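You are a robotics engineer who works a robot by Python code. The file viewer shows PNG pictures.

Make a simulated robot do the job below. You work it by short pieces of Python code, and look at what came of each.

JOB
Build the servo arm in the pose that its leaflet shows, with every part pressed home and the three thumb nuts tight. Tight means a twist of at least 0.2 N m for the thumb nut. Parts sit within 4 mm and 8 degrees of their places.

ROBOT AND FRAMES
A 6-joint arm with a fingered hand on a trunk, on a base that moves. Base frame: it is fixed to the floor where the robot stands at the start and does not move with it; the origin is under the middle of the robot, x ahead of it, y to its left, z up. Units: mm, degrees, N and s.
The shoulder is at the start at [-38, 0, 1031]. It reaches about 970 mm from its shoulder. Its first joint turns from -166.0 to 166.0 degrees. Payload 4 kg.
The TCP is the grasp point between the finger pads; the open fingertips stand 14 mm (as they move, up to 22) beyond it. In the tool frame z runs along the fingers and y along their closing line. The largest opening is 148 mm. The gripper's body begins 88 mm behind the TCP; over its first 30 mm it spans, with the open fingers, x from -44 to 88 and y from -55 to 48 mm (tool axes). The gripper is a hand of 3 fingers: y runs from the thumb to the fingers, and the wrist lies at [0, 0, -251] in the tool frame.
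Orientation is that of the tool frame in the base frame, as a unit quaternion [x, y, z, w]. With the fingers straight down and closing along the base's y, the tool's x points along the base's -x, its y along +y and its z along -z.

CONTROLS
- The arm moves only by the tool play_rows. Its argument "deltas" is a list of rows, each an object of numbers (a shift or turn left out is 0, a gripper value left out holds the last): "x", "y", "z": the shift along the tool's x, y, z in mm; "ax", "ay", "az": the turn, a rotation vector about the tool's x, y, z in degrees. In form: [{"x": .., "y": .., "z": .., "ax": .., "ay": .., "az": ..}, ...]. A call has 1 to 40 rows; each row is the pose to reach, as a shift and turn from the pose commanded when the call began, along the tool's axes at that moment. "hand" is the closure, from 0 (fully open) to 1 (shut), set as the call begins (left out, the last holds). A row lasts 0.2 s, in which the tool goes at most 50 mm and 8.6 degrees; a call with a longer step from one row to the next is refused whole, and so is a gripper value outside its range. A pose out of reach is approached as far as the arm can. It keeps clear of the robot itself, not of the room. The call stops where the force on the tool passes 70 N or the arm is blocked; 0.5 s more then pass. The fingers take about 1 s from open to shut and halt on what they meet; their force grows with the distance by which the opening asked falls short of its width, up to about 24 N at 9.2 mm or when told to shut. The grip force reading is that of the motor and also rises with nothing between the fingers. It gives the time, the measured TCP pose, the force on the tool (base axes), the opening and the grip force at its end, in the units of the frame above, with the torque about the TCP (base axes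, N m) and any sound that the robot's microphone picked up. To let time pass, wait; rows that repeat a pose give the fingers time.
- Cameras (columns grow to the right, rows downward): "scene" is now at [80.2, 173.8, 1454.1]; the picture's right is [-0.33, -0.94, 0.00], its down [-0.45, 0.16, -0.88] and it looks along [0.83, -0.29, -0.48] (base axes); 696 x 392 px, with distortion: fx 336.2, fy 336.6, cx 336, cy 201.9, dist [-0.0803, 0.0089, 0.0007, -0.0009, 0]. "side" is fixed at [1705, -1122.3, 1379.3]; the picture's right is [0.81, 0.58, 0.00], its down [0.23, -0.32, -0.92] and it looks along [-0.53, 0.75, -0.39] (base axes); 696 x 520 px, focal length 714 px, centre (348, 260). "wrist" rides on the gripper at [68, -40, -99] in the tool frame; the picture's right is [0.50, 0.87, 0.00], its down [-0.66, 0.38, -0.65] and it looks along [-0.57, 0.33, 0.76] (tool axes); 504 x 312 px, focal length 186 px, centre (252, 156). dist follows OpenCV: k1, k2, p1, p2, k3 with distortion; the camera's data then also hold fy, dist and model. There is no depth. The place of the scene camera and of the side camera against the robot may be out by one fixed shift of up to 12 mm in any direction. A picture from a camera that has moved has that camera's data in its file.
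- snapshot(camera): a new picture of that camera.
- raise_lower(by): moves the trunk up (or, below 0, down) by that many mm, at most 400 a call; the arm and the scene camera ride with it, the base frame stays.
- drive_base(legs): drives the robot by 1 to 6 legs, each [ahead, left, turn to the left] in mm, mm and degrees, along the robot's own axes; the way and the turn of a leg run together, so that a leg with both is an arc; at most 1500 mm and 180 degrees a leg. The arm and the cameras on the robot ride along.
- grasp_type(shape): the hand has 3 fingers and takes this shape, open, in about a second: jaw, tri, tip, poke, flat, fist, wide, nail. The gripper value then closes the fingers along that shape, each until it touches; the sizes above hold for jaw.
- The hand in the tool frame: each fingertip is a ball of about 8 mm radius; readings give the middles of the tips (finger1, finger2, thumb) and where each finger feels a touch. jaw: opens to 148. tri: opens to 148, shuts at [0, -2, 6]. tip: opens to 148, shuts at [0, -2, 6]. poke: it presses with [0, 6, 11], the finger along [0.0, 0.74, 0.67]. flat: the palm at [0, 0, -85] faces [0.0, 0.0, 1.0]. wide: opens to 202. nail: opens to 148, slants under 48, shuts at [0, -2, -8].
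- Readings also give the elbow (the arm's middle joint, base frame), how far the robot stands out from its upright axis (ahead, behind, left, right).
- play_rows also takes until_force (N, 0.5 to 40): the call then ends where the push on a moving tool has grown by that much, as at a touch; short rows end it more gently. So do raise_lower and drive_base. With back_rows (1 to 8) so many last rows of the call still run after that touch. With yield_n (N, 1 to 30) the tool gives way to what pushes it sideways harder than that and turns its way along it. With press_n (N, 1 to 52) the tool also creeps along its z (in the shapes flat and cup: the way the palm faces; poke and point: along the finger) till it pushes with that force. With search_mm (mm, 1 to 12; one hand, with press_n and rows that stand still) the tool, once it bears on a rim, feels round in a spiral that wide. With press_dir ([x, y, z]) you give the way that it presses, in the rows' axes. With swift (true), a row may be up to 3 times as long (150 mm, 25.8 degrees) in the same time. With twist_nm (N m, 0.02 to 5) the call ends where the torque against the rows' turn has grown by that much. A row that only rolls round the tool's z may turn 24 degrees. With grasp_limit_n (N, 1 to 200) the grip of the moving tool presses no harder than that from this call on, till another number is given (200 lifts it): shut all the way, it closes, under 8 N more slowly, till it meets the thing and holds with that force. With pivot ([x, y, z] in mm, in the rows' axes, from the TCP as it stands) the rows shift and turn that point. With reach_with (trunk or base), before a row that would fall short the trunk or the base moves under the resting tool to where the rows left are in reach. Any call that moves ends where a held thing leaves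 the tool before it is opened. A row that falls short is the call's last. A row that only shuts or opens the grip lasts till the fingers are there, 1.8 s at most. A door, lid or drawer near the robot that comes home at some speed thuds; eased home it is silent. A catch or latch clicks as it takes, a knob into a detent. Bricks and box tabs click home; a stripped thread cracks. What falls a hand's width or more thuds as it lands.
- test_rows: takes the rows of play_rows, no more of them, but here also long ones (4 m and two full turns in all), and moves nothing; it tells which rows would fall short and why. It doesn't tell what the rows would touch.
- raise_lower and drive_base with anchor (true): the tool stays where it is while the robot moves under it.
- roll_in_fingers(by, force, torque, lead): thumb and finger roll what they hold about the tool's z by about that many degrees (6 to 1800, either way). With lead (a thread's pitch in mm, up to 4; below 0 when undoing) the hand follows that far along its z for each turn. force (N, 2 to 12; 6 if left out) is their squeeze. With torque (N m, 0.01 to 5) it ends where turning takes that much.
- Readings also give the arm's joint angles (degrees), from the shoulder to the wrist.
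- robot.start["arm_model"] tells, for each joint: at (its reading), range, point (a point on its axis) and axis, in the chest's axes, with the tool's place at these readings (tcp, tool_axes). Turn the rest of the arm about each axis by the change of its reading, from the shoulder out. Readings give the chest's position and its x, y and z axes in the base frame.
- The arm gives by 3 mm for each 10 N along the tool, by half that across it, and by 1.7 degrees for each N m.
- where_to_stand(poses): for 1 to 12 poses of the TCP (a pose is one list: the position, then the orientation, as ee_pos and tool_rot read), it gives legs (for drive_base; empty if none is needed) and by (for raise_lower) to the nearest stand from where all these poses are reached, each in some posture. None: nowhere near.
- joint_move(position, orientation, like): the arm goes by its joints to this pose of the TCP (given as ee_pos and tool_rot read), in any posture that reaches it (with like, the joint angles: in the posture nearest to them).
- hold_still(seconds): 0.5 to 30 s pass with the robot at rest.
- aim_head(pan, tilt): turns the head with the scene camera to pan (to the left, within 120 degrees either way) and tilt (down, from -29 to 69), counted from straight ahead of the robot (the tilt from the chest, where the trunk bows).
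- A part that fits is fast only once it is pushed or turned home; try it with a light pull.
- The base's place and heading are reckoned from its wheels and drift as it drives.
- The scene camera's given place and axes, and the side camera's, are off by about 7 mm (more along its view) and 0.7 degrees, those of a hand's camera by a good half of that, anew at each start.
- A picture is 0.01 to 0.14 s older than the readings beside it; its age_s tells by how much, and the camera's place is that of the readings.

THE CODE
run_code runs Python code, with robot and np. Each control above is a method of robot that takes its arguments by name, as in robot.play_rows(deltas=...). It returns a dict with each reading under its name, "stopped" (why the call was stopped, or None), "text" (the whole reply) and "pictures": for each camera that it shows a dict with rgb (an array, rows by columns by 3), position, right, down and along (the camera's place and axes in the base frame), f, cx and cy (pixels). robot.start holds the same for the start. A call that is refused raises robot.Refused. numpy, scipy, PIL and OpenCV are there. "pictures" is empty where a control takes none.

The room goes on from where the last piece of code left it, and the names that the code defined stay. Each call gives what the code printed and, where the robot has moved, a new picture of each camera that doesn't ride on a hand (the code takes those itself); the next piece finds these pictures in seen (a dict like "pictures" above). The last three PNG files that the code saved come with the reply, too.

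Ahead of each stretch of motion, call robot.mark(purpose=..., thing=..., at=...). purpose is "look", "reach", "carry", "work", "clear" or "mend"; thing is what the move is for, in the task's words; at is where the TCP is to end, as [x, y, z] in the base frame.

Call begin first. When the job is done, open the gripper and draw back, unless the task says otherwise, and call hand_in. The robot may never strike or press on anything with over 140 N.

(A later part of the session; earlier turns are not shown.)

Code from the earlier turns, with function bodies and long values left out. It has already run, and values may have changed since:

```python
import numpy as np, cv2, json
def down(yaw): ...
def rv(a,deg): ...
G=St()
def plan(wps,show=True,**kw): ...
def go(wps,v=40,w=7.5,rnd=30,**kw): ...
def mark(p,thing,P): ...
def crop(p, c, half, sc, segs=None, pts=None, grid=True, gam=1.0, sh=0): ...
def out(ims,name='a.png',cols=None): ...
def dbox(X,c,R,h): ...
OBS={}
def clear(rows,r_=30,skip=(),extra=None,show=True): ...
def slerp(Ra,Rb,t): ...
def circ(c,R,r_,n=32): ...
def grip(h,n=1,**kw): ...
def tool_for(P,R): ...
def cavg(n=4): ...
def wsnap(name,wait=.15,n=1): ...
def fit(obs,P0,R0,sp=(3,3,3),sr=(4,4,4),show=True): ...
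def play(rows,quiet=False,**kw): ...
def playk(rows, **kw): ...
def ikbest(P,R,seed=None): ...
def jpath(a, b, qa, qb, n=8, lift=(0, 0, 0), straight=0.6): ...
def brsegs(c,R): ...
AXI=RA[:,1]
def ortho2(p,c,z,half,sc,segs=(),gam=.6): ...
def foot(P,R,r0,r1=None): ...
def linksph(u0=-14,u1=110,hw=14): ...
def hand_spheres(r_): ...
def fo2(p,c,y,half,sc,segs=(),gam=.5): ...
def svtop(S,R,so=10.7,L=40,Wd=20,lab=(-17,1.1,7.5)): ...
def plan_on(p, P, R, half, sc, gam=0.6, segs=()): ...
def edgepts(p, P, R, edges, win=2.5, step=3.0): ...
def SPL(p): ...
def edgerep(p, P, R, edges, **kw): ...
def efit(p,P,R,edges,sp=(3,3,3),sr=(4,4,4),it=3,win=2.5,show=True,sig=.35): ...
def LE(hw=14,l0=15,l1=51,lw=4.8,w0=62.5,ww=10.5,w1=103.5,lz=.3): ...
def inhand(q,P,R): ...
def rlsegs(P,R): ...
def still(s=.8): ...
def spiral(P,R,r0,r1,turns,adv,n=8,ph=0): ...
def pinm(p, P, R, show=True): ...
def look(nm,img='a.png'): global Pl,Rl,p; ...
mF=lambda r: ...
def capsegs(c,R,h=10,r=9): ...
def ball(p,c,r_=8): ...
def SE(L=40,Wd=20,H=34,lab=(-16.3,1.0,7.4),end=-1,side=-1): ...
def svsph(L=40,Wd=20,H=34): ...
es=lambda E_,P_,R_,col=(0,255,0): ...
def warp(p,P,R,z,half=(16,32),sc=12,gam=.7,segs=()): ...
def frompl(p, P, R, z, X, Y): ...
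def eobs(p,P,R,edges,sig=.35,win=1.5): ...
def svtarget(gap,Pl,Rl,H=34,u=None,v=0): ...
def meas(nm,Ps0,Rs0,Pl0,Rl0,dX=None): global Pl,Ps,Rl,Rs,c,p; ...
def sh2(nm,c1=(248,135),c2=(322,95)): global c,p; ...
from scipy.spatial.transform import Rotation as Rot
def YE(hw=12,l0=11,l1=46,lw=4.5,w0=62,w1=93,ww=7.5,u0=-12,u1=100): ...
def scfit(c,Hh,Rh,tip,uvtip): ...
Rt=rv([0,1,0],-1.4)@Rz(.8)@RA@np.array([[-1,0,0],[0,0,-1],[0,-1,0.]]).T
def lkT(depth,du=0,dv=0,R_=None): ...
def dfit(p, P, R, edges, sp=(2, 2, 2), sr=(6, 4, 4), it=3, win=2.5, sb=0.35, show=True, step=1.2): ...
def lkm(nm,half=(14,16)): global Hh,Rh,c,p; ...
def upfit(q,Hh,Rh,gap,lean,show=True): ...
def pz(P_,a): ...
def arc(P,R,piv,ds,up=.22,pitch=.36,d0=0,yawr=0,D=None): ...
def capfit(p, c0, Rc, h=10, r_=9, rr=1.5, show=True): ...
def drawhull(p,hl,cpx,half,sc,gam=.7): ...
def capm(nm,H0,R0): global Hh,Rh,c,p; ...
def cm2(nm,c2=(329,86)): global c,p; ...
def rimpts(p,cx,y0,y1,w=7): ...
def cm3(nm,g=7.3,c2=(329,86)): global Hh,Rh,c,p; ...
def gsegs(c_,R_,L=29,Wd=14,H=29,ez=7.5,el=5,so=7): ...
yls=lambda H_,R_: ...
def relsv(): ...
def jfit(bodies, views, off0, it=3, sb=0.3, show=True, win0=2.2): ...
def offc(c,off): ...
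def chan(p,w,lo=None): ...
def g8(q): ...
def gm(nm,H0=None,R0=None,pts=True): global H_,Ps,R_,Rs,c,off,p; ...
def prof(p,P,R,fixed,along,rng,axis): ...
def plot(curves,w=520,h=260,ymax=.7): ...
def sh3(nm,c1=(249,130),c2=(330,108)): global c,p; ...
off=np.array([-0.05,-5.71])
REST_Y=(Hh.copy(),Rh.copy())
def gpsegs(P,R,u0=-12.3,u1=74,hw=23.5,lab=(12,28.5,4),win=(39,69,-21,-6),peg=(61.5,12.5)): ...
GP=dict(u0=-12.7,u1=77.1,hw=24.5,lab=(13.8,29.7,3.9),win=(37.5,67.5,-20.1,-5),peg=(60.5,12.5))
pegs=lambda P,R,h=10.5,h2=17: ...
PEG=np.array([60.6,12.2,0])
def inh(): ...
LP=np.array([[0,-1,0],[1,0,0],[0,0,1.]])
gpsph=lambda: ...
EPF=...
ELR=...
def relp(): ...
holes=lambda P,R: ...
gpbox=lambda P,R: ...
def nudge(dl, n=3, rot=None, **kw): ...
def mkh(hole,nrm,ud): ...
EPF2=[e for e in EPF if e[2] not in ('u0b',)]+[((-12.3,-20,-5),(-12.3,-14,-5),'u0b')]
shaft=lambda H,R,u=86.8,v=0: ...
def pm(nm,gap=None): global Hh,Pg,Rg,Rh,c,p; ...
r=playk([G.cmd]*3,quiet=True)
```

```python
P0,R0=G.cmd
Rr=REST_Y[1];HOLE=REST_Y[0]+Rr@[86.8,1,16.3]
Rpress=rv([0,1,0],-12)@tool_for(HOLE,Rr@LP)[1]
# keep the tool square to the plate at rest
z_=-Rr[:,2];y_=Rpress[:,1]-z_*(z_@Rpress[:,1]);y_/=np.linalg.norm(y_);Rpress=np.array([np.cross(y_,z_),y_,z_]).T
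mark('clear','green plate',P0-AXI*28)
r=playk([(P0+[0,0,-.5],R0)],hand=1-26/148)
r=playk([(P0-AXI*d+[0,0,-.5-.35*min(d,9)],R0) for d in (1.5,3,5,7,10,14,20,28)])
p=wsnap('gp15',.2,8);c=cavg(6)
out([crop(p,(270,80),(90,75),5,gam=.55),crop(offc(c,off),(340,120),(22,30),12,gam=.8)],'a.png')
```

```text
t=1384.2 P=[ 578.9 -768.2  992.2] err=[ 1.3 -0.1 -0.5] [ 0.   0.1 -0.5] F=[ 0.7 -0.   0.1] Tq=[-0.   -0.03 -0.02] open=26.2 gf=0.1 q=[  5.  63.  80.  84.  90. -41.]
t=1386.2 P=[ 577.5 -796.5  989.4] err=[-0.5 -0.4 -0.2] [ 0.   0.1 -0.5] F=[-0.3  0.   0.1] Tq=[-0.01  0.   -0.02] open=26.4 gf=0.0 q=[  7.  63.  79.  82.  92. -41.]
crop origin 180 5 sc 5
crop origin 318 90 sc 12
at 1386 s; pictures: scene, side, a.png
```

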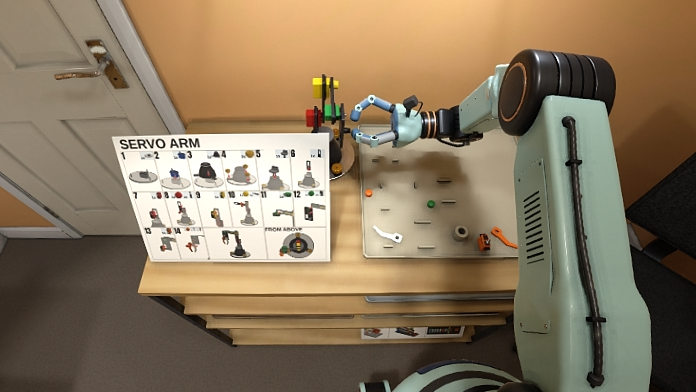

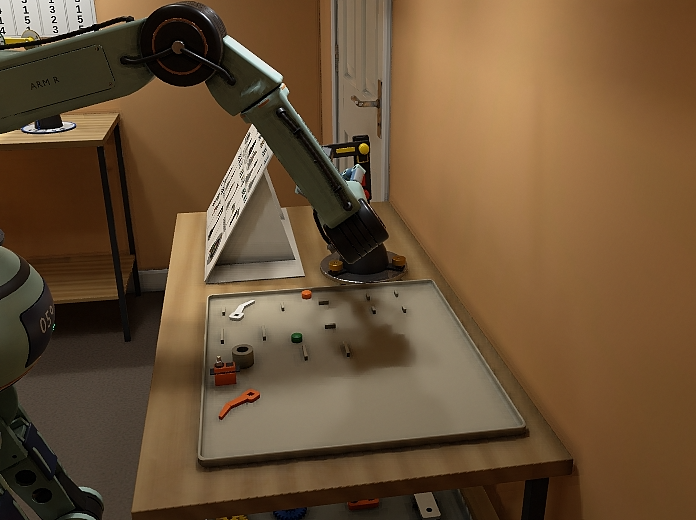

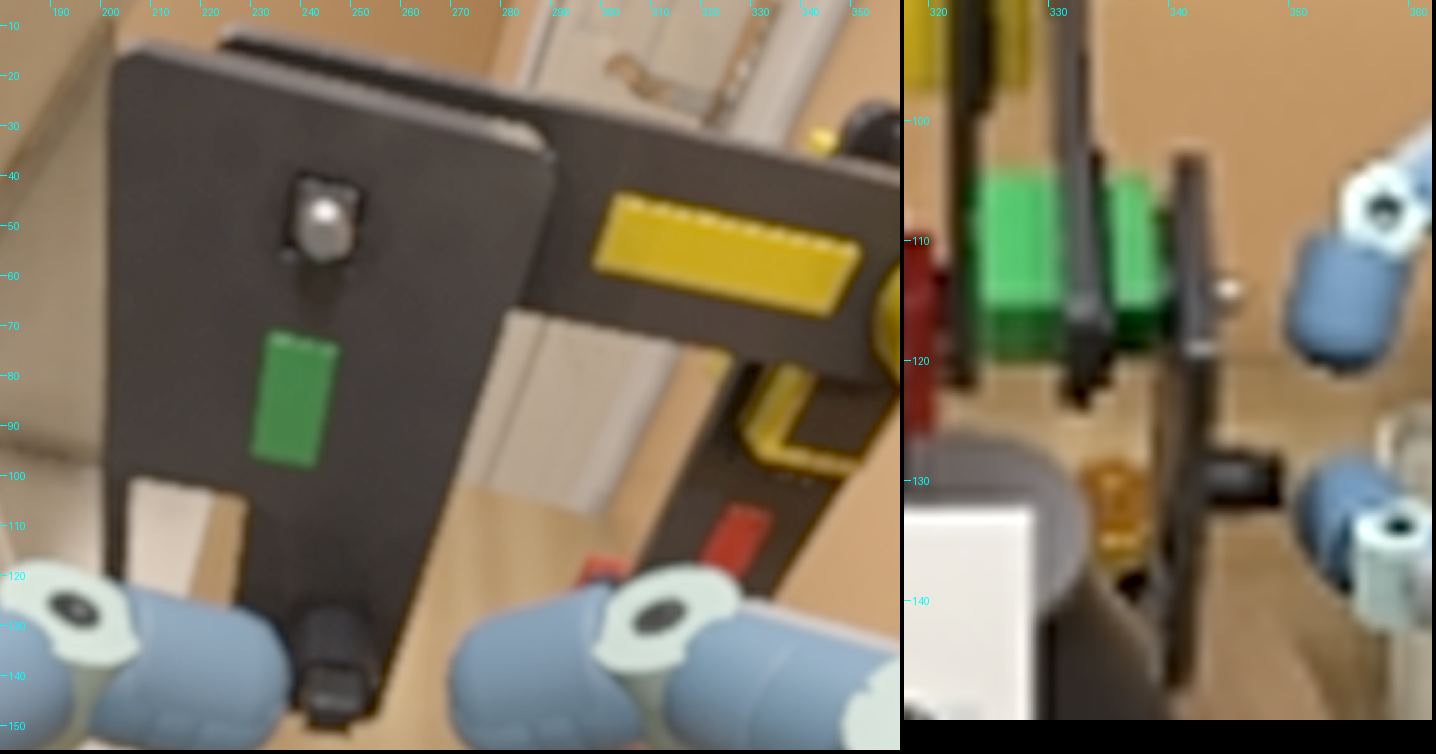

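```python
def pfit(p,obs,P0,R0,**kw): return fit([(p,np.array(m,float),u,v,.5) for m,u,v in obs],P0,R0,**kw)
Hh,Rh=pfit(p,[((49.2,-3.95,.6),303,43.7),((49.2,3.95,.6),299.3,58),((15.5,-3.95,.6),351.5,53.5),((15.5,3.95,.6),346,67.7)],*REST_Y,sp=(6,2,4),sr=(1,3,2))
Hh,Rh=efit(p,Hh,Rh,ELR+[((50,-12.3,-5),(98,-12.3,-5),'s-b')],sp=(2,2,2),sr=(1,2,2),win=2.5,it=4);print(np.degrees(Rot.from_matrix(Rh@Rt.T).as_rotvec()).round(1))
Pg,Rg=pfit(p,[((0,0,7),245,51),((13.8,-3.9,.5),234,71.5),((13.8,3.9,.5),247.5,74),((29.7,-3.9,.5),230.5,95.7),((29.7,3.9,.5),243,98),((37.5,-5,0),229,104),((37.5,-20,0),206,100.5)],Hh+Rh@[86.8,1,16.3],Rh@LP,sp=(2,1,2),sr=(3,3,2))
Pg,Rg=efit(p,Pg,Rg,EPF2,sp=(2,1,2),sr=(3,3,2),win=2,it=3);relp();print(Pg.round(1),(Hh+Rh@[86.8,1,16.3]).round(1))
out([crop(p,(270,80),(90,75),6,gam=.55,segs=gpsegs(Pg,Rg,**GP)+[yls(Hh,Rh)[0],yls(Hh,Rh)[2]]),crop(offc(c,off),(338,120),(18,30),12,gam=.8,segs=gpbox(Pg,Rg))],'a.png')
```

```text
fit P [ 643.6 -757.2 1051.8] d [-5.  -1.6 -1.4 -0.4 -2.3  0. ] +- [0.8 1.3 0.4 1.  0.7 1.8] res [0.6 0.5 0.7 1.1]
efit P [ 644.48 -755.64 1051.32] d [ 0.88  1.51 -0.44 -1.08 -0.18 -0.69] +- [0.22 0.51 0.12 0.88 0.11 0.79] rms 0.38 83
[-1.4 -3.3 -1.9]
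fit P [ 558.5 -772.3 1043.9] d [ 0.5 -0.5  0.3  0.1  2.7 -0.1] +- [0.2 1.  0.4 1.  0.5 1.4] res [0.2 0.8 0.4 0.8 0.7 1.3 0.6]
efit P [ 557.94 -773.02 1043.64] d [-0.52 -0.73 -0.31  1.78 -0.83  0.95] +- [0.1  0.38 0.1  0.71 0.19 0.72] rms 0.17 68
hole in link [0.35 1.07 1.24] rot(link axes) [-1.9 -0.8 -1.8]
[ 557.9 -773.  1043.6] [ 558.  -771.8 1043.7]
crop origin 180 5 sc 6
crop origin 320 90 sc 12
at 1386 s; pictures: a.png
```

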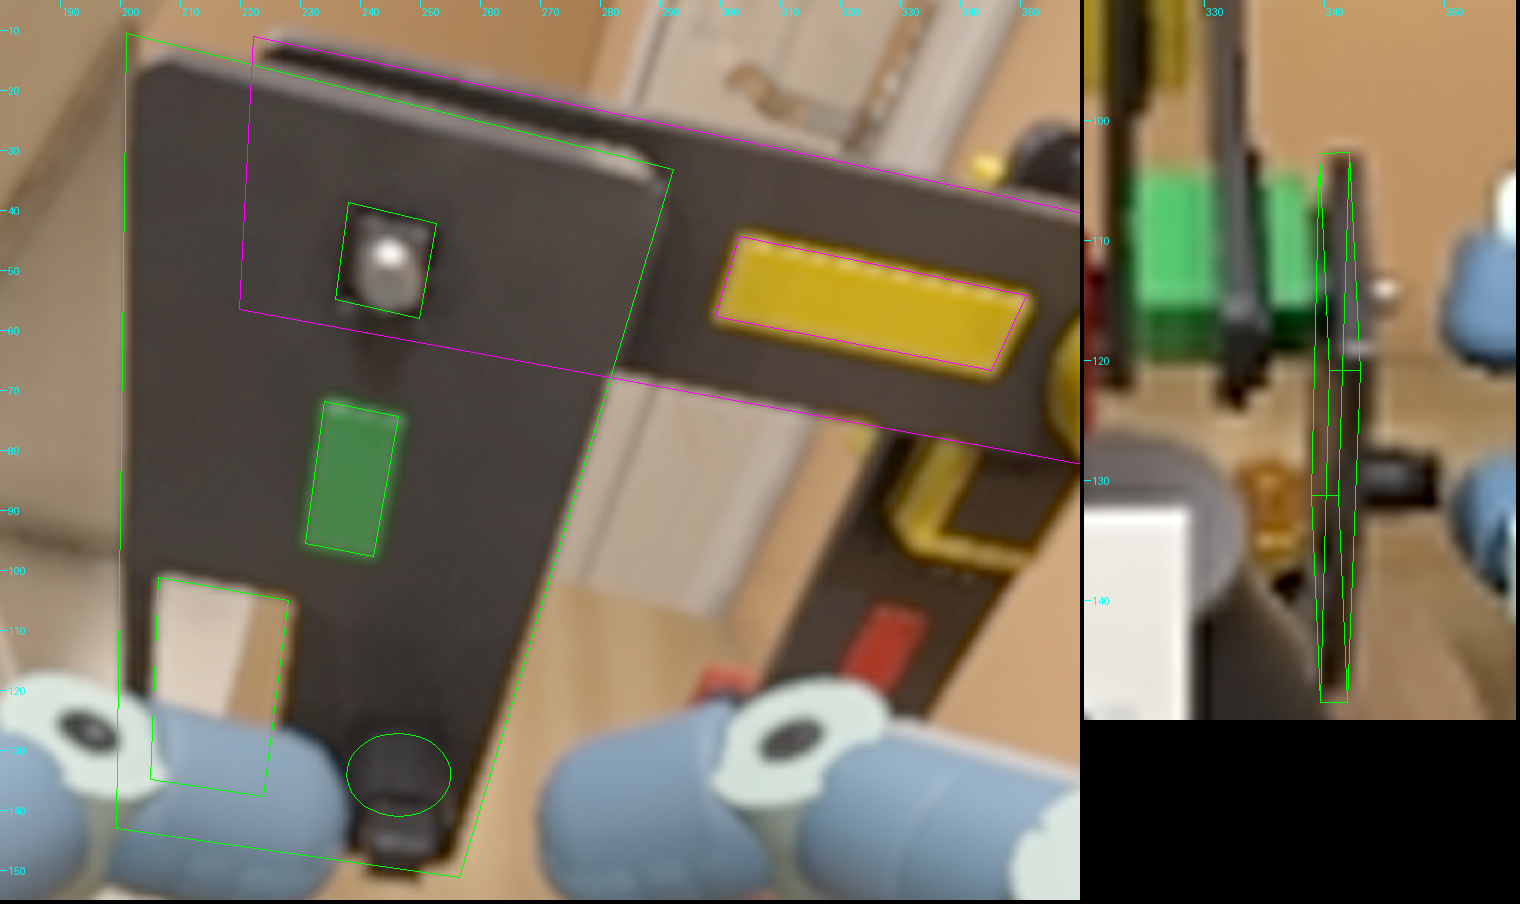

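```python
REST_P=(Hh.copy(),Rh.copy());HOLE=Pg.copy()
z_=-Rh[:,2];y_=Rpress[:,1]-z_*(z_@Rpress[:,1]);y_/=np.linalg.norm(y_);Rpress=np.array([np.cross(y_,z_),y_,z_]).T
print(Rpress.round(2),np.degrees(np.arctan2(y_[0],y_[2])))
mark('work','green plate',HOLE+AXI*18+[0,0,4])
wps=[(np.array([566,-798,1018.]),slerp(G.cmd[1],Rpress,.5)),(HOLE-z_*22,Rpress),(HOLE-z_*11,Rpress)]
OBS['gpl']=(lambda c_,R_:(lambda X:dbox(X,c_,R_,np.array([44.8,24.5,2.5]))))(Pg+Rg@[32.3,0,-2.5],Rg)
OBS['peg']=(lambda c_,R_:(lambda X:dbox(X,c_,R_,np.array([6,6,8.7]))))(Pg+Rg@(PEG+[0,0,8.7]),Rg)
rows,e=plan(wps,v=18,rnd=8);clear(rows+[(HOLE,Rpress)],17);clear(rows,17)
r=go(wps,v=18,rnd=8,hand=1-18/148)
p=wsnap('gp16',.2,8)
out([crop(p,(252,140),(45,45),10,gam=.55,segs=gpsegs(Pg,Rg,**GP)+[np.array([G.P,G.P+G.R[:,2]*11])])],'a.png')
```

```text
[[ 0.09  1.    0.  ]
 [ 0.03 -0.01  1.  ]
 [ 1.   -0.09 -0.03]] 94.96138973721204
n 5 maxerr 0.05 qmin [  7.  55.  80.  82.  93. -52.] qmax [  8.  62.  87.  83.  94. -43.] end [  7.  55.  87.  83.  93. -52.] maxstep [1. 2. 3. 1. 0. 3.]
n 6 maxerr 0.05 qmin [  5.  55.  80.  82.  92. -52.] qmax [  8.  62.  87.  84.  94. -43.] end [  5.  55.  87.  84.  92. -52.] maxstep [1. 2. 3. 1. 1. 3.]
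{'leaflet': (33.8, 5, 28), 'peg': (6.7, 5, 16), 'yl': (17.2, 5, 9), 'ycap': (54.1, 0, 6), 'gsv': (-4.1, 5, 9), 'gpl': (-0.0, 5, 31)}
n 5 maxerr 0.05 qmin [  7.  55.  80.  82.  93. -52.] qmax [  8.  62.  87.  83.  94. -43.] end [  7.  55.  87.  83.  93. -52.] maxstep [1. 2. 3. 1. 0. 3.]
{'leaflet': (42.8, 4, 28), 'peg': (8.0, 0, 20), 'yl': (28.2, 4, 9), 'ycap': (54.1, 0, 6), 'gsv': (0.4, 4, 9), 'gpl': (11.0, 4, 31)}
t=1387.8 P=[ 558.6 -782.9 1043.8] err=[ 0.7  1.1 -0.1] [-0.2  0.3 -0.3] F=[0.  0.3 0.6] Tq=[-0.01 -0.03  0.  ] open=18.2 gf=0.1 q=[  6.  55.  87.  84.  93. -52.]
crop origin 207 95 sc 10
at 1388 s; pictures: scene, side, a.png
```

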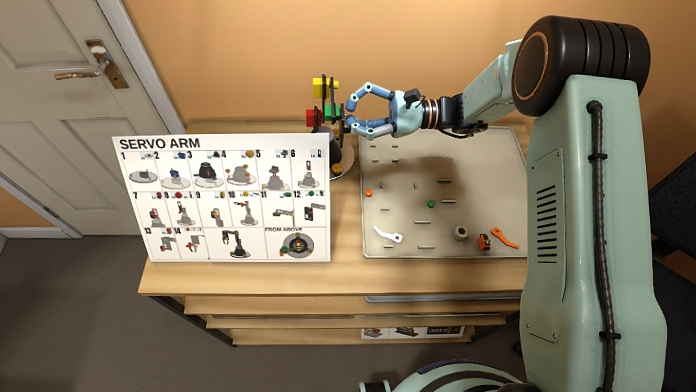

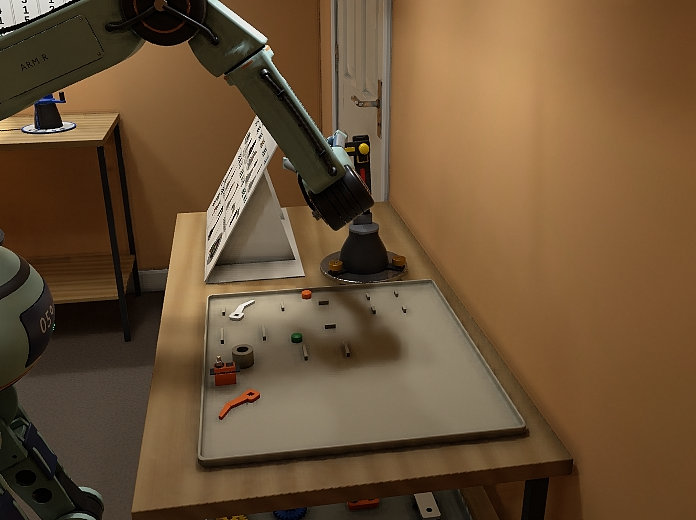

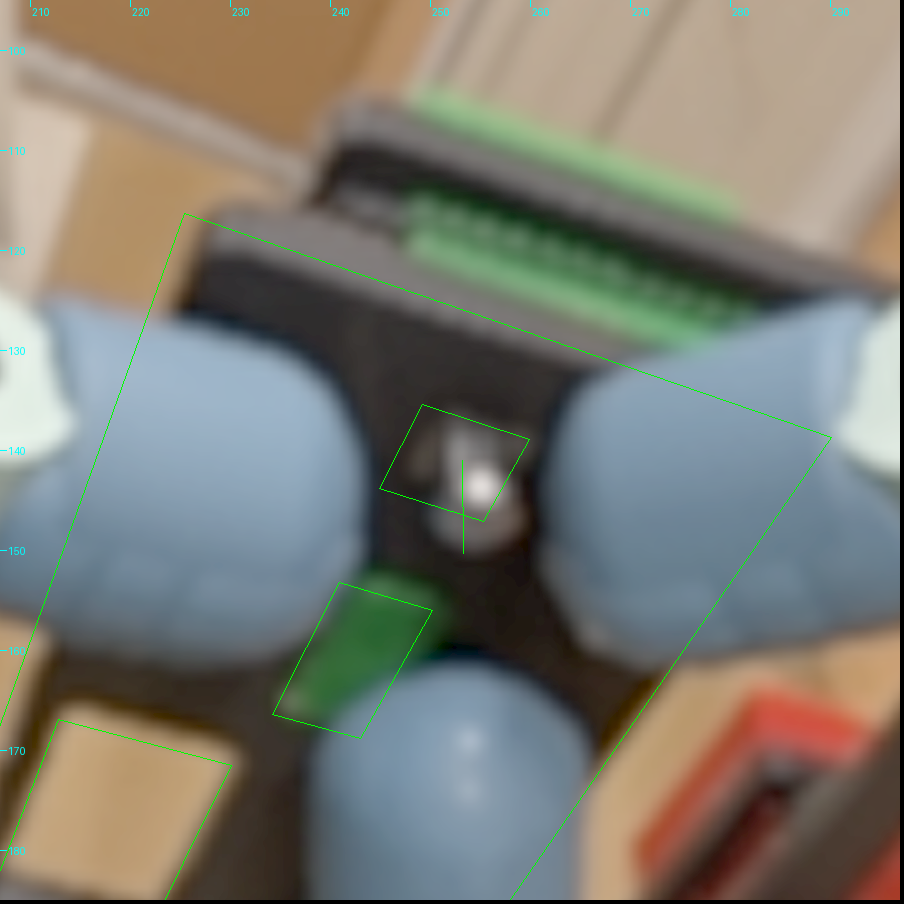

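```python
P0=G.cmd[0]+z_*10+np.array([.5,0,.4]);R0=G.cmd[1]
def lean(P0,R0,ds,d1=10,u1=.36,u2=.08,pitch=.33,side=0.):
    return [(P0+AXI*d+np.array([-side*max(0,d-d1),0,u1*min(d,d1)+u2*max(0,d-d1)]),rv([1,0,0],-pitch*d)@R0) for d in ds]
r=playk([(P0-z_*d,R0) for d in (6,3,.5)]+lean(P0,R0,[1.5,3.5,5.5,7.5,9.5,11.5,13.5,13.5,13.5]));print(mF(r))
p=wsnap('gp17',.05,6);c=cavg(6)
out([crop(p,(252,140),(45,45),8,gam=.55),crop(offc(c,off),(332,120),(22,30),12,gam=.8)],'a.png')
```

```text
t=1390.4 P=[ 559.4 -761.7 1048.9] err=[ 0.8 -1.8  1. ] [-0.1  0.2 -0.3] F=[ 0.8 -2.1  0.1] Tq=[ 0.04 -0.01 -0.04] open=18.1 gf=0.1 q=[  4.  52.  89.  83.  88. -50.] | mean force: [1.14, -1.08, 0.73] | touch: [[14.2, 5.4, -1.0], -, [1.1, -15.7, 0.3]]
[ 0.03 -1.57  0.73]
crop origin 207 95 sc 8
crop origin 310 90 sc 12
at 1390 s; pictures: scene, side, a.png
```

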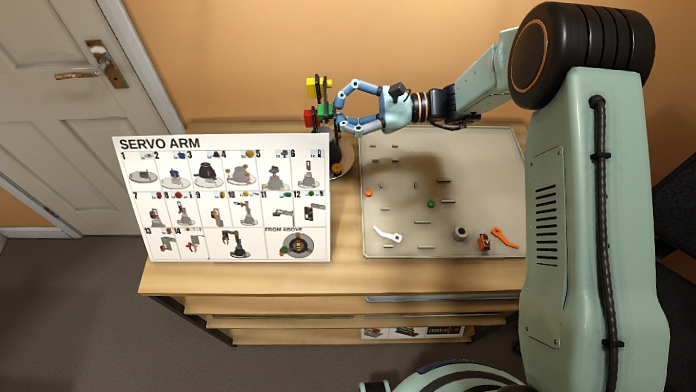

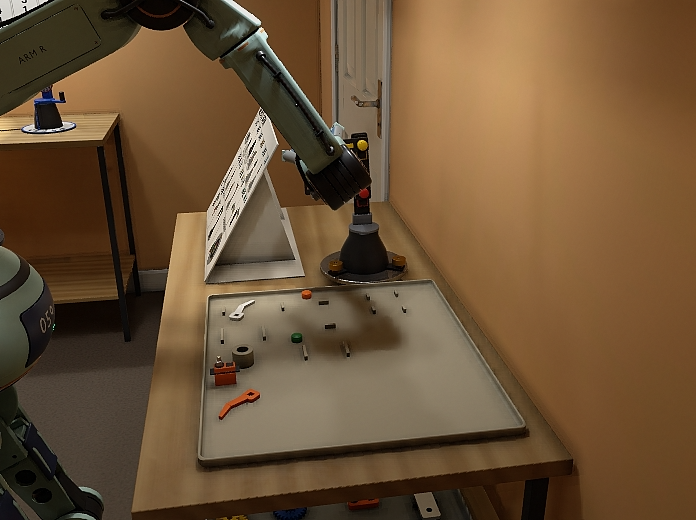

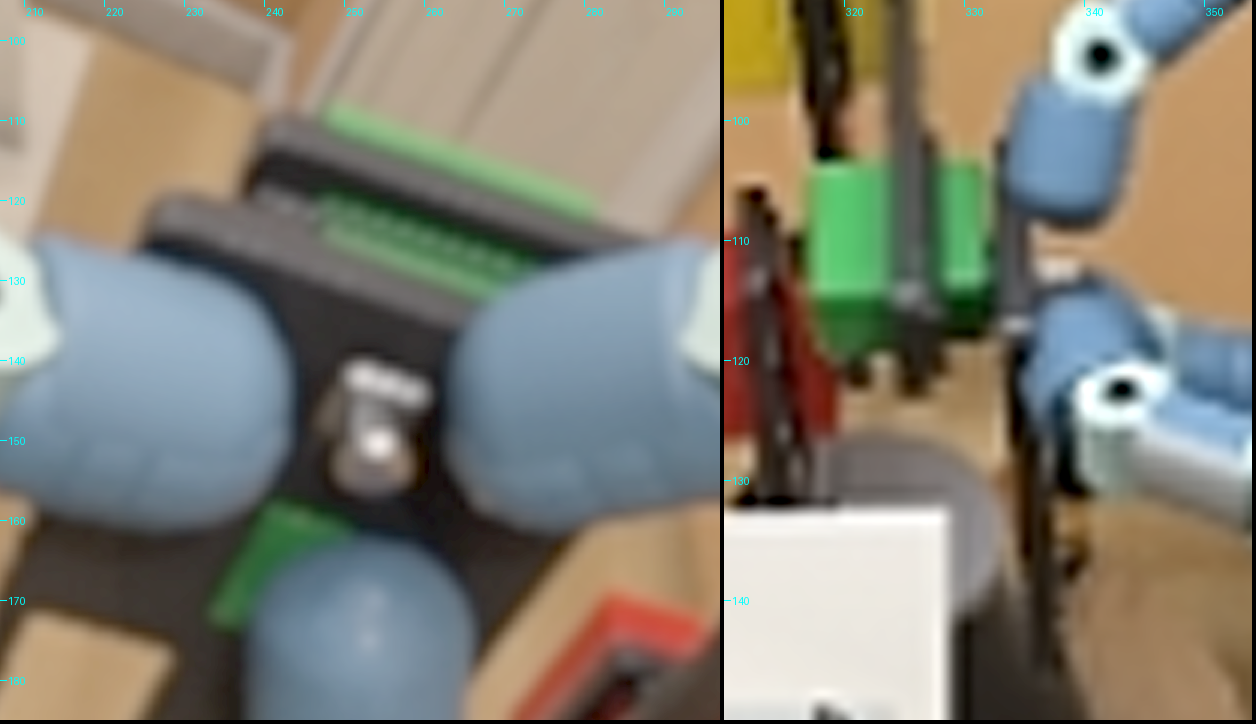

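```python
P1,R1=G.cmd
def push(P1,R1,ds,up=.15,pitch=.25,side=.05): return [(P1+AXI*d+np.array([-side*d,0,up*d]),rv([1,0,0],-pitch*d)@R1) for d in ds]
r=playk(push(P1,R1,[1.2,2.4,3.6,4.8,4.8,4.8,4.8],up=.2,pitch=.2));print(mF(r))
```

```text
t=1392.3 P=[ 558.9 -756.6 1048.7] err=[ 0.6 -1.4 -0.1] [ 0.1  0.2 -0.3] F=[-0.8 -3.9  0.1] Tq=[ 0.03  0.01 -0.01] open=18.6 gf=0.1 q=[  4.  52.  89.  83.  87. -50.] | mean force: [2.97, -2.65, 0.04] | touch: [[15.0, 8.1, -1.2], -, [2.0, -14.8, -0.7]] | heard: snap
[ 0.21 -3.98  0.04]
at 1392 s; pictures: scene, side
```

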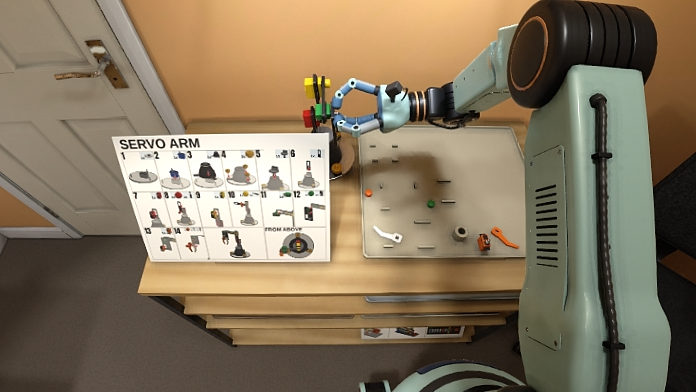

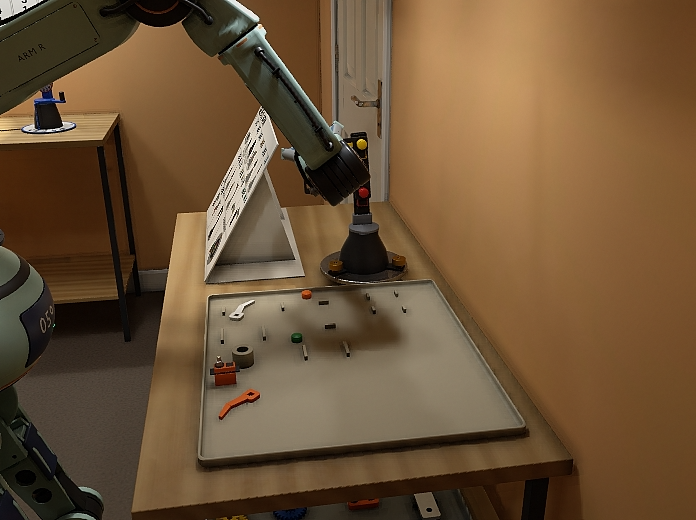

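```python
mark('clear','green plate',P0-z_*35)
rows=push(P1,R1,[3,1],up=.2,pitch=.2)+lean(P0,R0,[12,9.5,7,4.5,2,0])+[(P0-z_*d,R0) for d in (4,10,20,35)]
r=playk(rows)
p=wsnap('gp18',.2,10);c=cavg(8)
Pg,Rg=efit(p,Pg,REST_P[1]@LP,[e for e in EPF if e[2] in ('lab+','lab-','lab0','s-','u0b')],sp=(2,1,2),sr=(1,1,1),win=3,it=4)
out([crop(p,(262,130),(60,55),8,gam=.55,segs=gpsegs(Pg,Rg,**GP)),crop(offc(c,off),(338,120),(18,30),14,gam=.8,segs=gpbox(Pg,Rg))],'a.png')
```

```text
t=1395.1 P=[ 559.3 -809.7 1044. ] err=[ 0.7 -1.3 -0.9] [-0.4  0.2 -0.3] F=[ 0.8 -0.5  0. ] Tq=[-0.02  0.05 -0.03] open=19.2 gf=0.0 q=[  9.  55.  86.  82.  94. -51.]
efit P [ 558.68 -773.28 1044.5 ] d [ 0.74 -0.27  0.87  0.22  2.92  1.15] +- [0.14 0.76 0.39 0.94 0.48 1.27] rms 0.43 32
crop origin 202 75 sc 8
crop origin 320 90 sc 14
at 1395 s; pictures: scene, side, a.png
```

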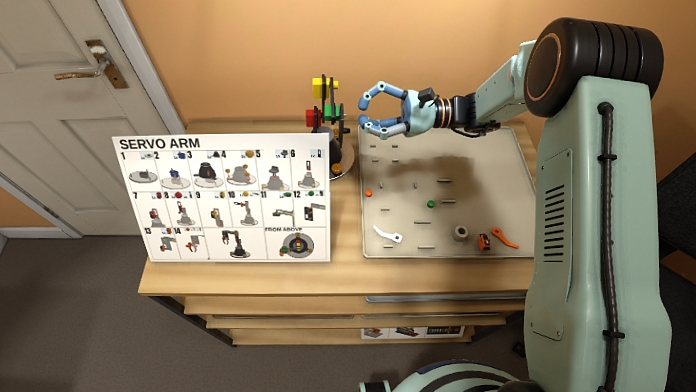

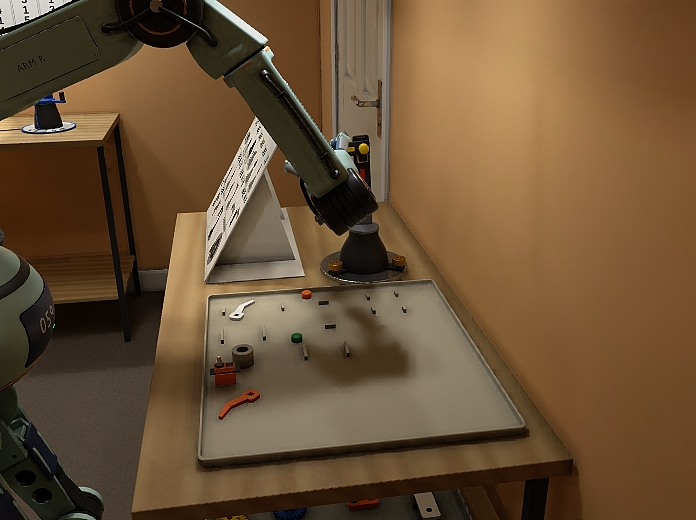

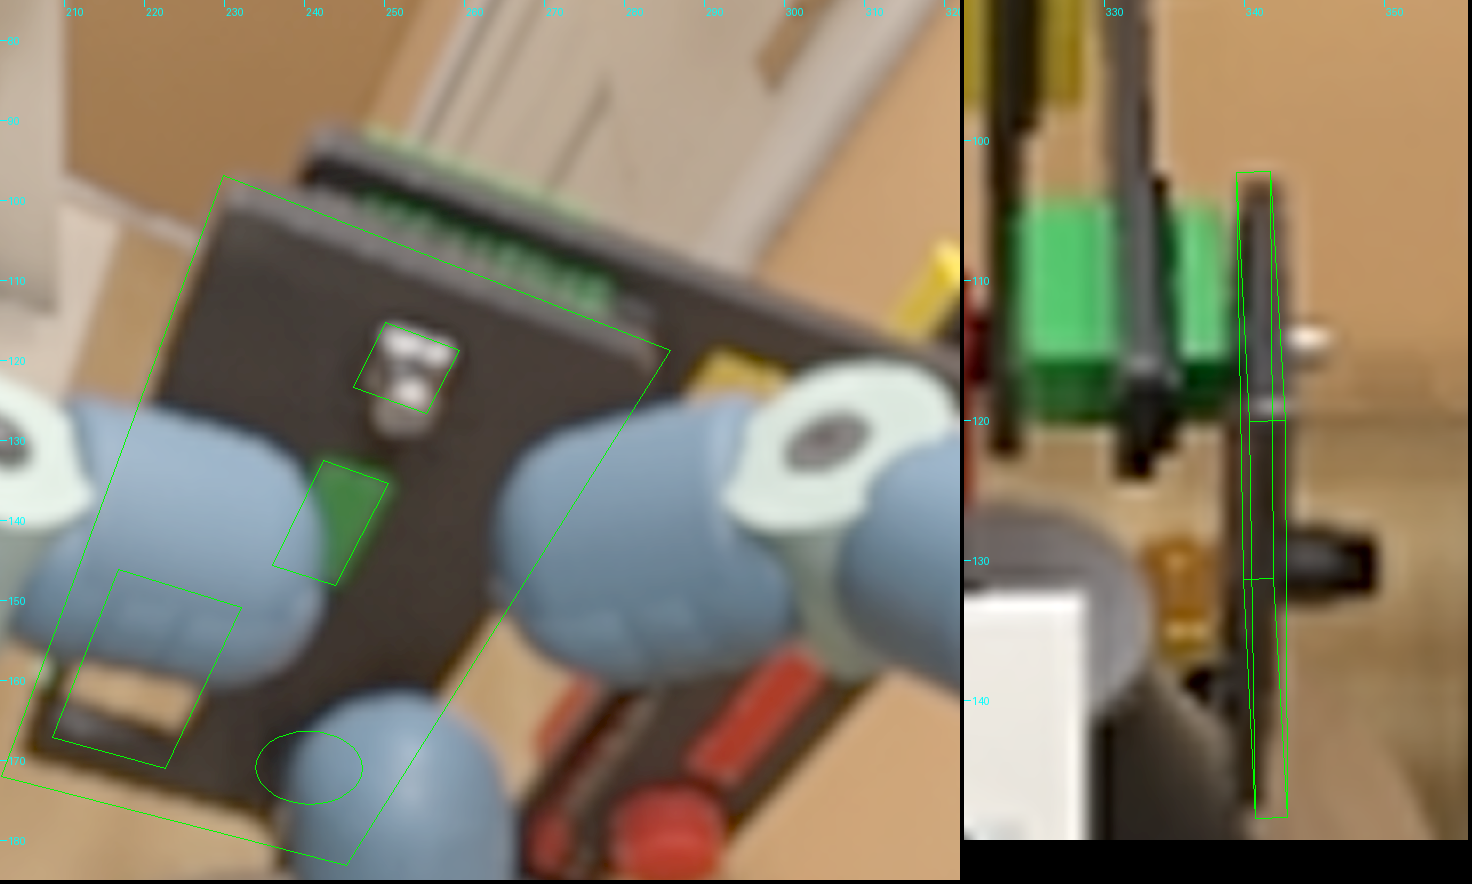

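```python
REST_G=(np.array([558.6,-773,1044.2]),rv([0,1,0],1.5)@REST_P[1]@LP)
tgt=(np.array([485,-1003,838.]),down(42));pre=(tgt[0]+[0,0,35],tgt[1])
qb=ikbest(*pre);print(qb.round())
back=(G.cmd[0]-AXI*20,G.cmd[1])
wps=jpath(back,pre,G.q,qb,8,lift=(0,-10,10))+[tgt]
rows,e=plan(wps);cl=clear(rows,26)
assert min(v[0] for v in cl.values())>12
mark('reach','green cap',[485,-1003,807])
r=go(wps,hand=1-35/148);print(r['fingertips'])
p=wsnap('gc0',.2,8)
out([ortho2(p,(485,-1003),814.5,(30,30),12,gam=.7,segs=[circ([485,-1003,814.5],np.eye(3),9)]),ortho2(p,(485,-1003),807,(70,70),5,gam=.7,segs=foot(G.P,G.R,25.5,46))],'a.png')
```

```text
[  4.  39.   0. 107.   1.  29. -47.]
n 16 maxerr 0.01 qmin [  4.  40.  85.   1.  26. -51.] qmax [ 12.  55. 107.  78.  93. -45.] end [  4.  44. 106.   1.  26. -48.] maxstep [1. 2. 3. 7. 7. 2.]
n 16 maxerr 0.01 qmin [  4.  40.  85.   1.  26. -51.] qmax [ 12.  55. 107.  78.  93. -45.] end [  4.  44. 106.   1.  26. -48.] maxstep [1. 2. 3. 7. 7. 2.]
{'table': (36.3, 15, 9), 'stand': (31.0, 15, 27), 'peg': (38.1, 0, 19), 'gsv': (32.8, 0, 9), 'gpl': (44.6, 0, 9)}
t=1398.8 P=[  485.8 -1002.3   837.3] err=[ 0.8  0.7 -0.7] [-0.2  0.2 -0.4] F=[-0.9 -0.2 -0.6] Tq=[-0.01  0.04  0.01] open=33.8 gf=0.0 q=[  4.  44. 106.   0.  26. -47.]
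[[21.7, 12.4, -7.2], [-21.8, 13.1, -8.4], [0.2, -25.2, -8.5]]
at 1399 s; pictures: scene, side, a.png
```

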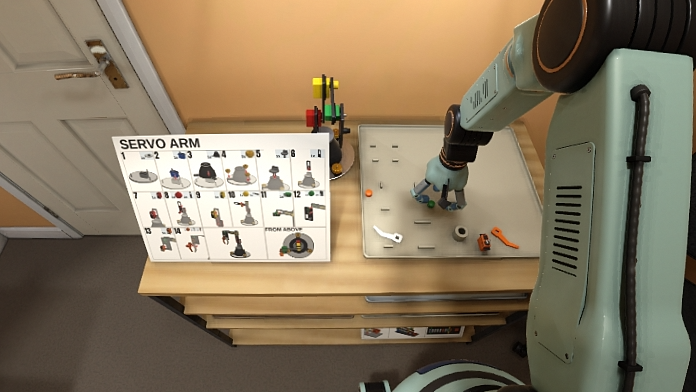

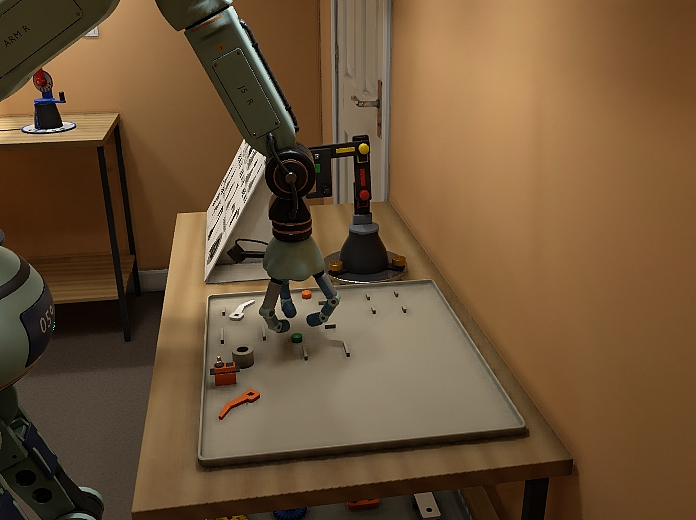

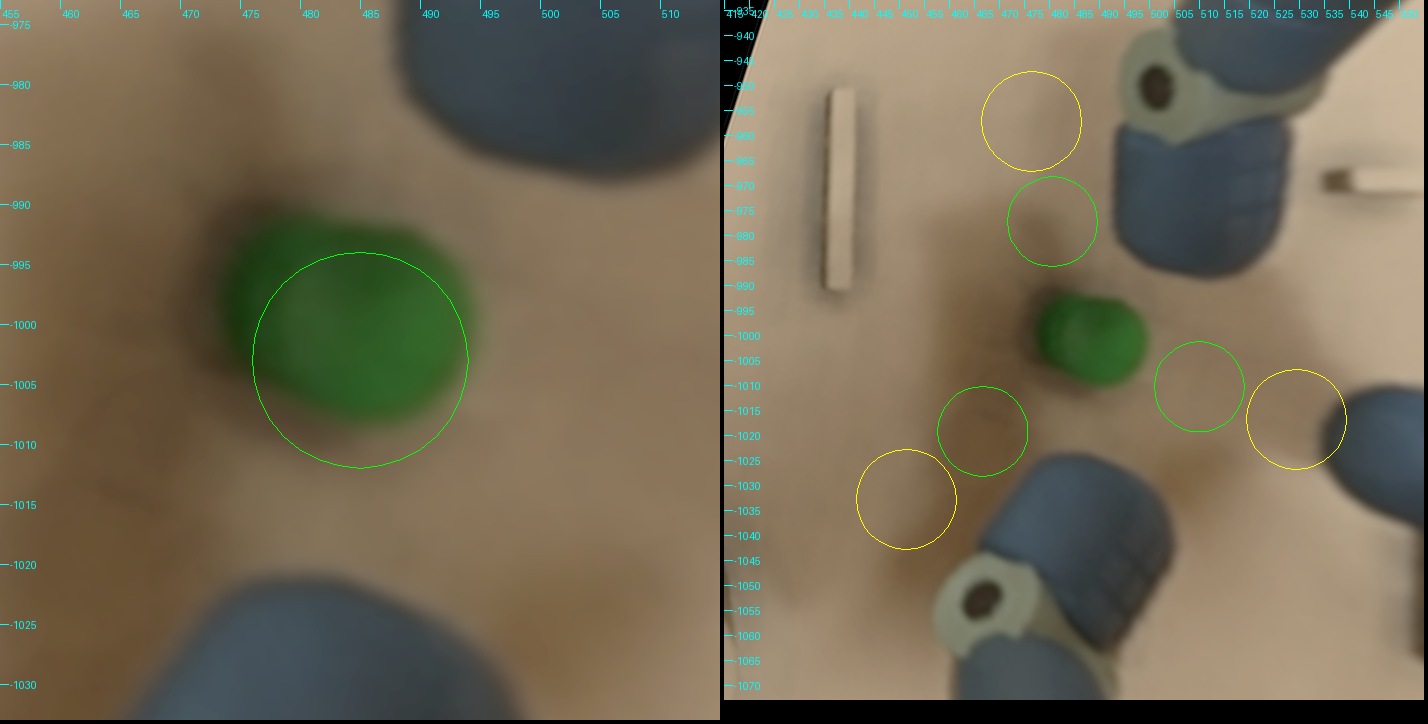

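```python
cc=np.array([486.3,-1000.3])
r=play([(np.r_[cc,z],G.cmd[1]) for z in (830,820,812,808,806)]);print(r['fingertips'],r.get('touch'))
r=grip(1,2,grasp_limit_n=6);print(r.get('touch'))
mark('carry','green cap',REST_G[0])
P0=G.cmd[0].copy();r=play([(P0+[0,0,d],G.cmd[1]) for d in (4,12,22)],grasp_limit_n=5);print(r['fingertips'],r.get('touch'))
p=wsnap('gc1',.05,8)
def caph(p,b,tl=(0,0)):
    Rc=G.R@rv([1,0,0],tl[0])@rv([0,1,0],tl[1])@np.diag([1,-1,-1.]);return capfit(p,G.P+G.R@np.array(b,float),Rc)
out([drawhull(p,[],(252,148),(26,26),12),drawhull(p,[(caph(p,[0,0,2]),(255,0,0)),(caph(p,[0,0,6]),(0,255,255))],(252,148),(26,26),12)],'a.png')
```

```text
t=1400.0 P=[  487.4 -1000.5   805.6] err=[ 1.1 -0.2 -0.4] [-0.1  0.1 -0.2] F=[-0.  -0.1 -0.4] Tq=[0.02 0.02 0.03] open=33.8 gf=0.0 q=[  4.  48. 104.   0.  23. -46.]
[[21.7, 12.4, -7.2], [-21.8, 13.1, -8.4], [0.2, -25.2, -8.5]] None
t=1401.8 P=[  486.9 -1000.6   807. ] err=[ 0.1 -0.2  1.2] [-0.   0.  -0.1] F=[0.6 0.6 1.8] Tq=[0.05 0.01 0.02] open=16.2 gf=5.9 q=[  4.  48. 104.   0.  23. -46.] | mean force: [0.16, -0.02, 0.05] | touch: [[5.8, 1.8, -6.6], [-6.9, 2.5, -7.0], [-0.1, -12.8, -7.0]]
  tips [[9.5, 5.2, -9.4], [-10.9, 7.7, -9.5], [-0.6, -17.6, -8.8]]
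[[5.8, 1.8, -6.6], [-6.9, 2.5, -7.0], [-0.1, -12.8, -7.0]]
t=1402.8 P=[ 486.8 -999.   829.1] err=[-0.1  1.5  0.7] [-0.  0. -0.] F=[-0.8  0.1 -0.9] Tq=[-0.01  0.01  0.01] open=16.2 gf=4.9 q=[  4.  45. 105.   0.  25. -46.] | touch: [[5.6, 3.4, -5.6], [-7.4, 1.7, -6.1], [0.0, -12.0, -6.4]]
[[10.3, 6.7, -8.6], [-12.4, 6.4, -10.4], [-0.6, -17.6, -8.8]] [[5.6, 3.4, -5.6], [-7.4, 1.7, -6.1], [0.0, -12.0, -6.4]]
crop origin 226 122 sc 12
crop origin 226 122 sc 12
at 1403 s; pictures: scene, side, a.png
```

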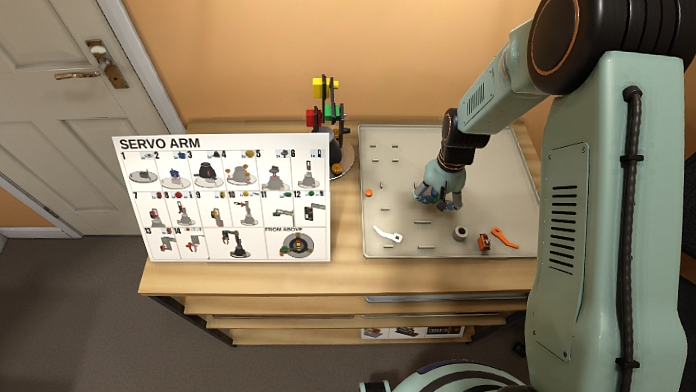

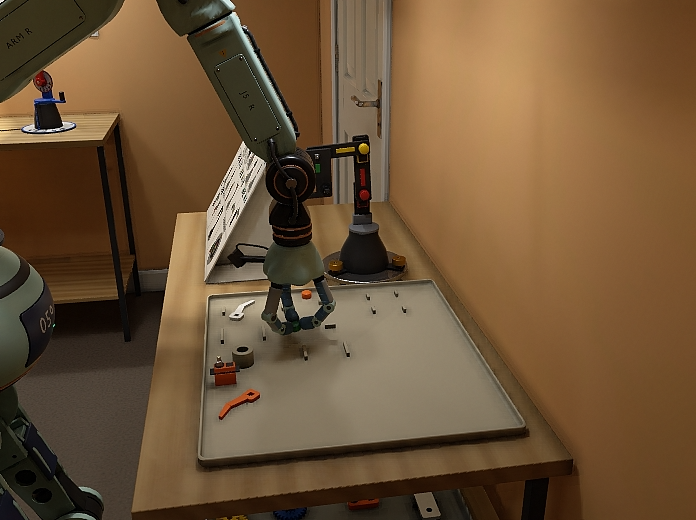

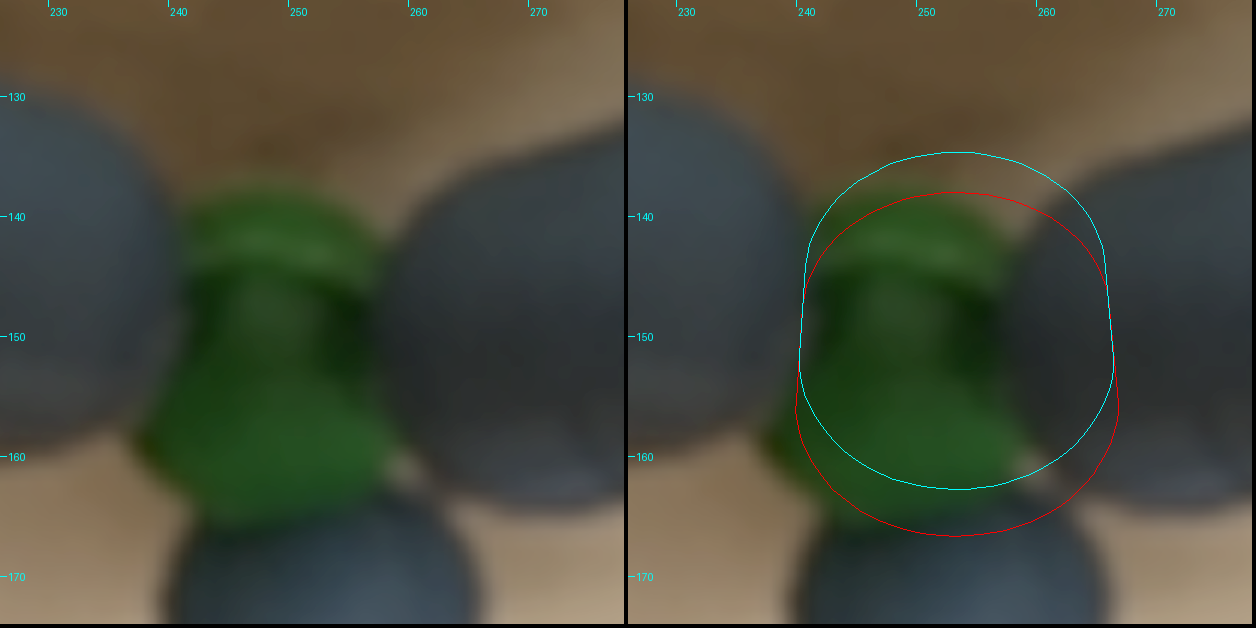

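```python
CB=np.array([-.3,-3.4,4.])
Pg,Rg=REST_G
tgt=(Pg+Rg[:,2]*21-Rpress@CB,Rpress);pre=(tgt[0]-AXI*30,Rpress)
up=(G.P+[0,0,25],G.cmd[1]);qa=ikbest(*up);qb=ikbest(*pre)
wps=[up]+jpath(up,pre,qa,qb,8,lift=(0,-10,10))+[tgt]
rows,e=plan(wps);cl=clear(rows,16)
r=go(wps);print(r['fingertips'],r.get('touch'))
p=wsnap('gc2',.2,10);c=cavg(8)
out([crop(p,(252,135),(38,40),11,gam=.6,segs=gpsegs(Pg,Rg,**GP)),crop(offc(c,off),(348,116),(16,20),18,gam=.8)],'a.png')
```

```text
n 17 maxerr 0.03 qmin [  3.  42.  84.   0.  27. -51.] qmax [ 12.  56. 106.  82.  95. -43.] end [  8.  56.  86.  82.  94. -51.] maxstep [2. 1. 3. 6. 7. 2.]
n 17 maxerr 0.03 qmin [  3.  42.  84.   0.  27. -51.] qmax [ 12.  56. 106.  82.  95. -43.] end [  8.  56.  86.  82.  94. -51.] maxstep [2. 1. 3. 6. 7. 2.]
{'table': (45.1, 0, 9), 'leaflet': (56.9, 16, 28), 'stand': (45.6, 0, 27), 'peg': (23.1, 16, 17), 'yl': (42.2, 16, 9), 'gsv': (13.6, 16, 9), 'gpl': (25.0, 16, 31)}
t=1406.7 P=[ 559.7 -797.7 1044.2] err=[-2.2  0.3 -0.6] [-0.1 -0.1  0.3] F=[-0.6 -0.3  0.3] Tq=[ 0.01 -0.01  0.01] open=12.9 gf=4.9 q=[  8.  56.  86.  82.  94. -52.] | touch: [[5.2, 0.9, -2.0], [-9.6, -1.1, -0.8], [-0.2, -11.3, -1.7]]
[[8.5, 5.1, -8.7], [-10.8, 6.7, -8.7], [0.7, -16.2, -9.5]] [[5.2, 0.9, -2.0], [-9.6, -1.1, -0.8], [-0.2, -11.3, -1.7]]
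crop origin 214 95 sc 11
crop origin 332 96 sc 18
at 1407 s; pictures: scene, side, a.png
```

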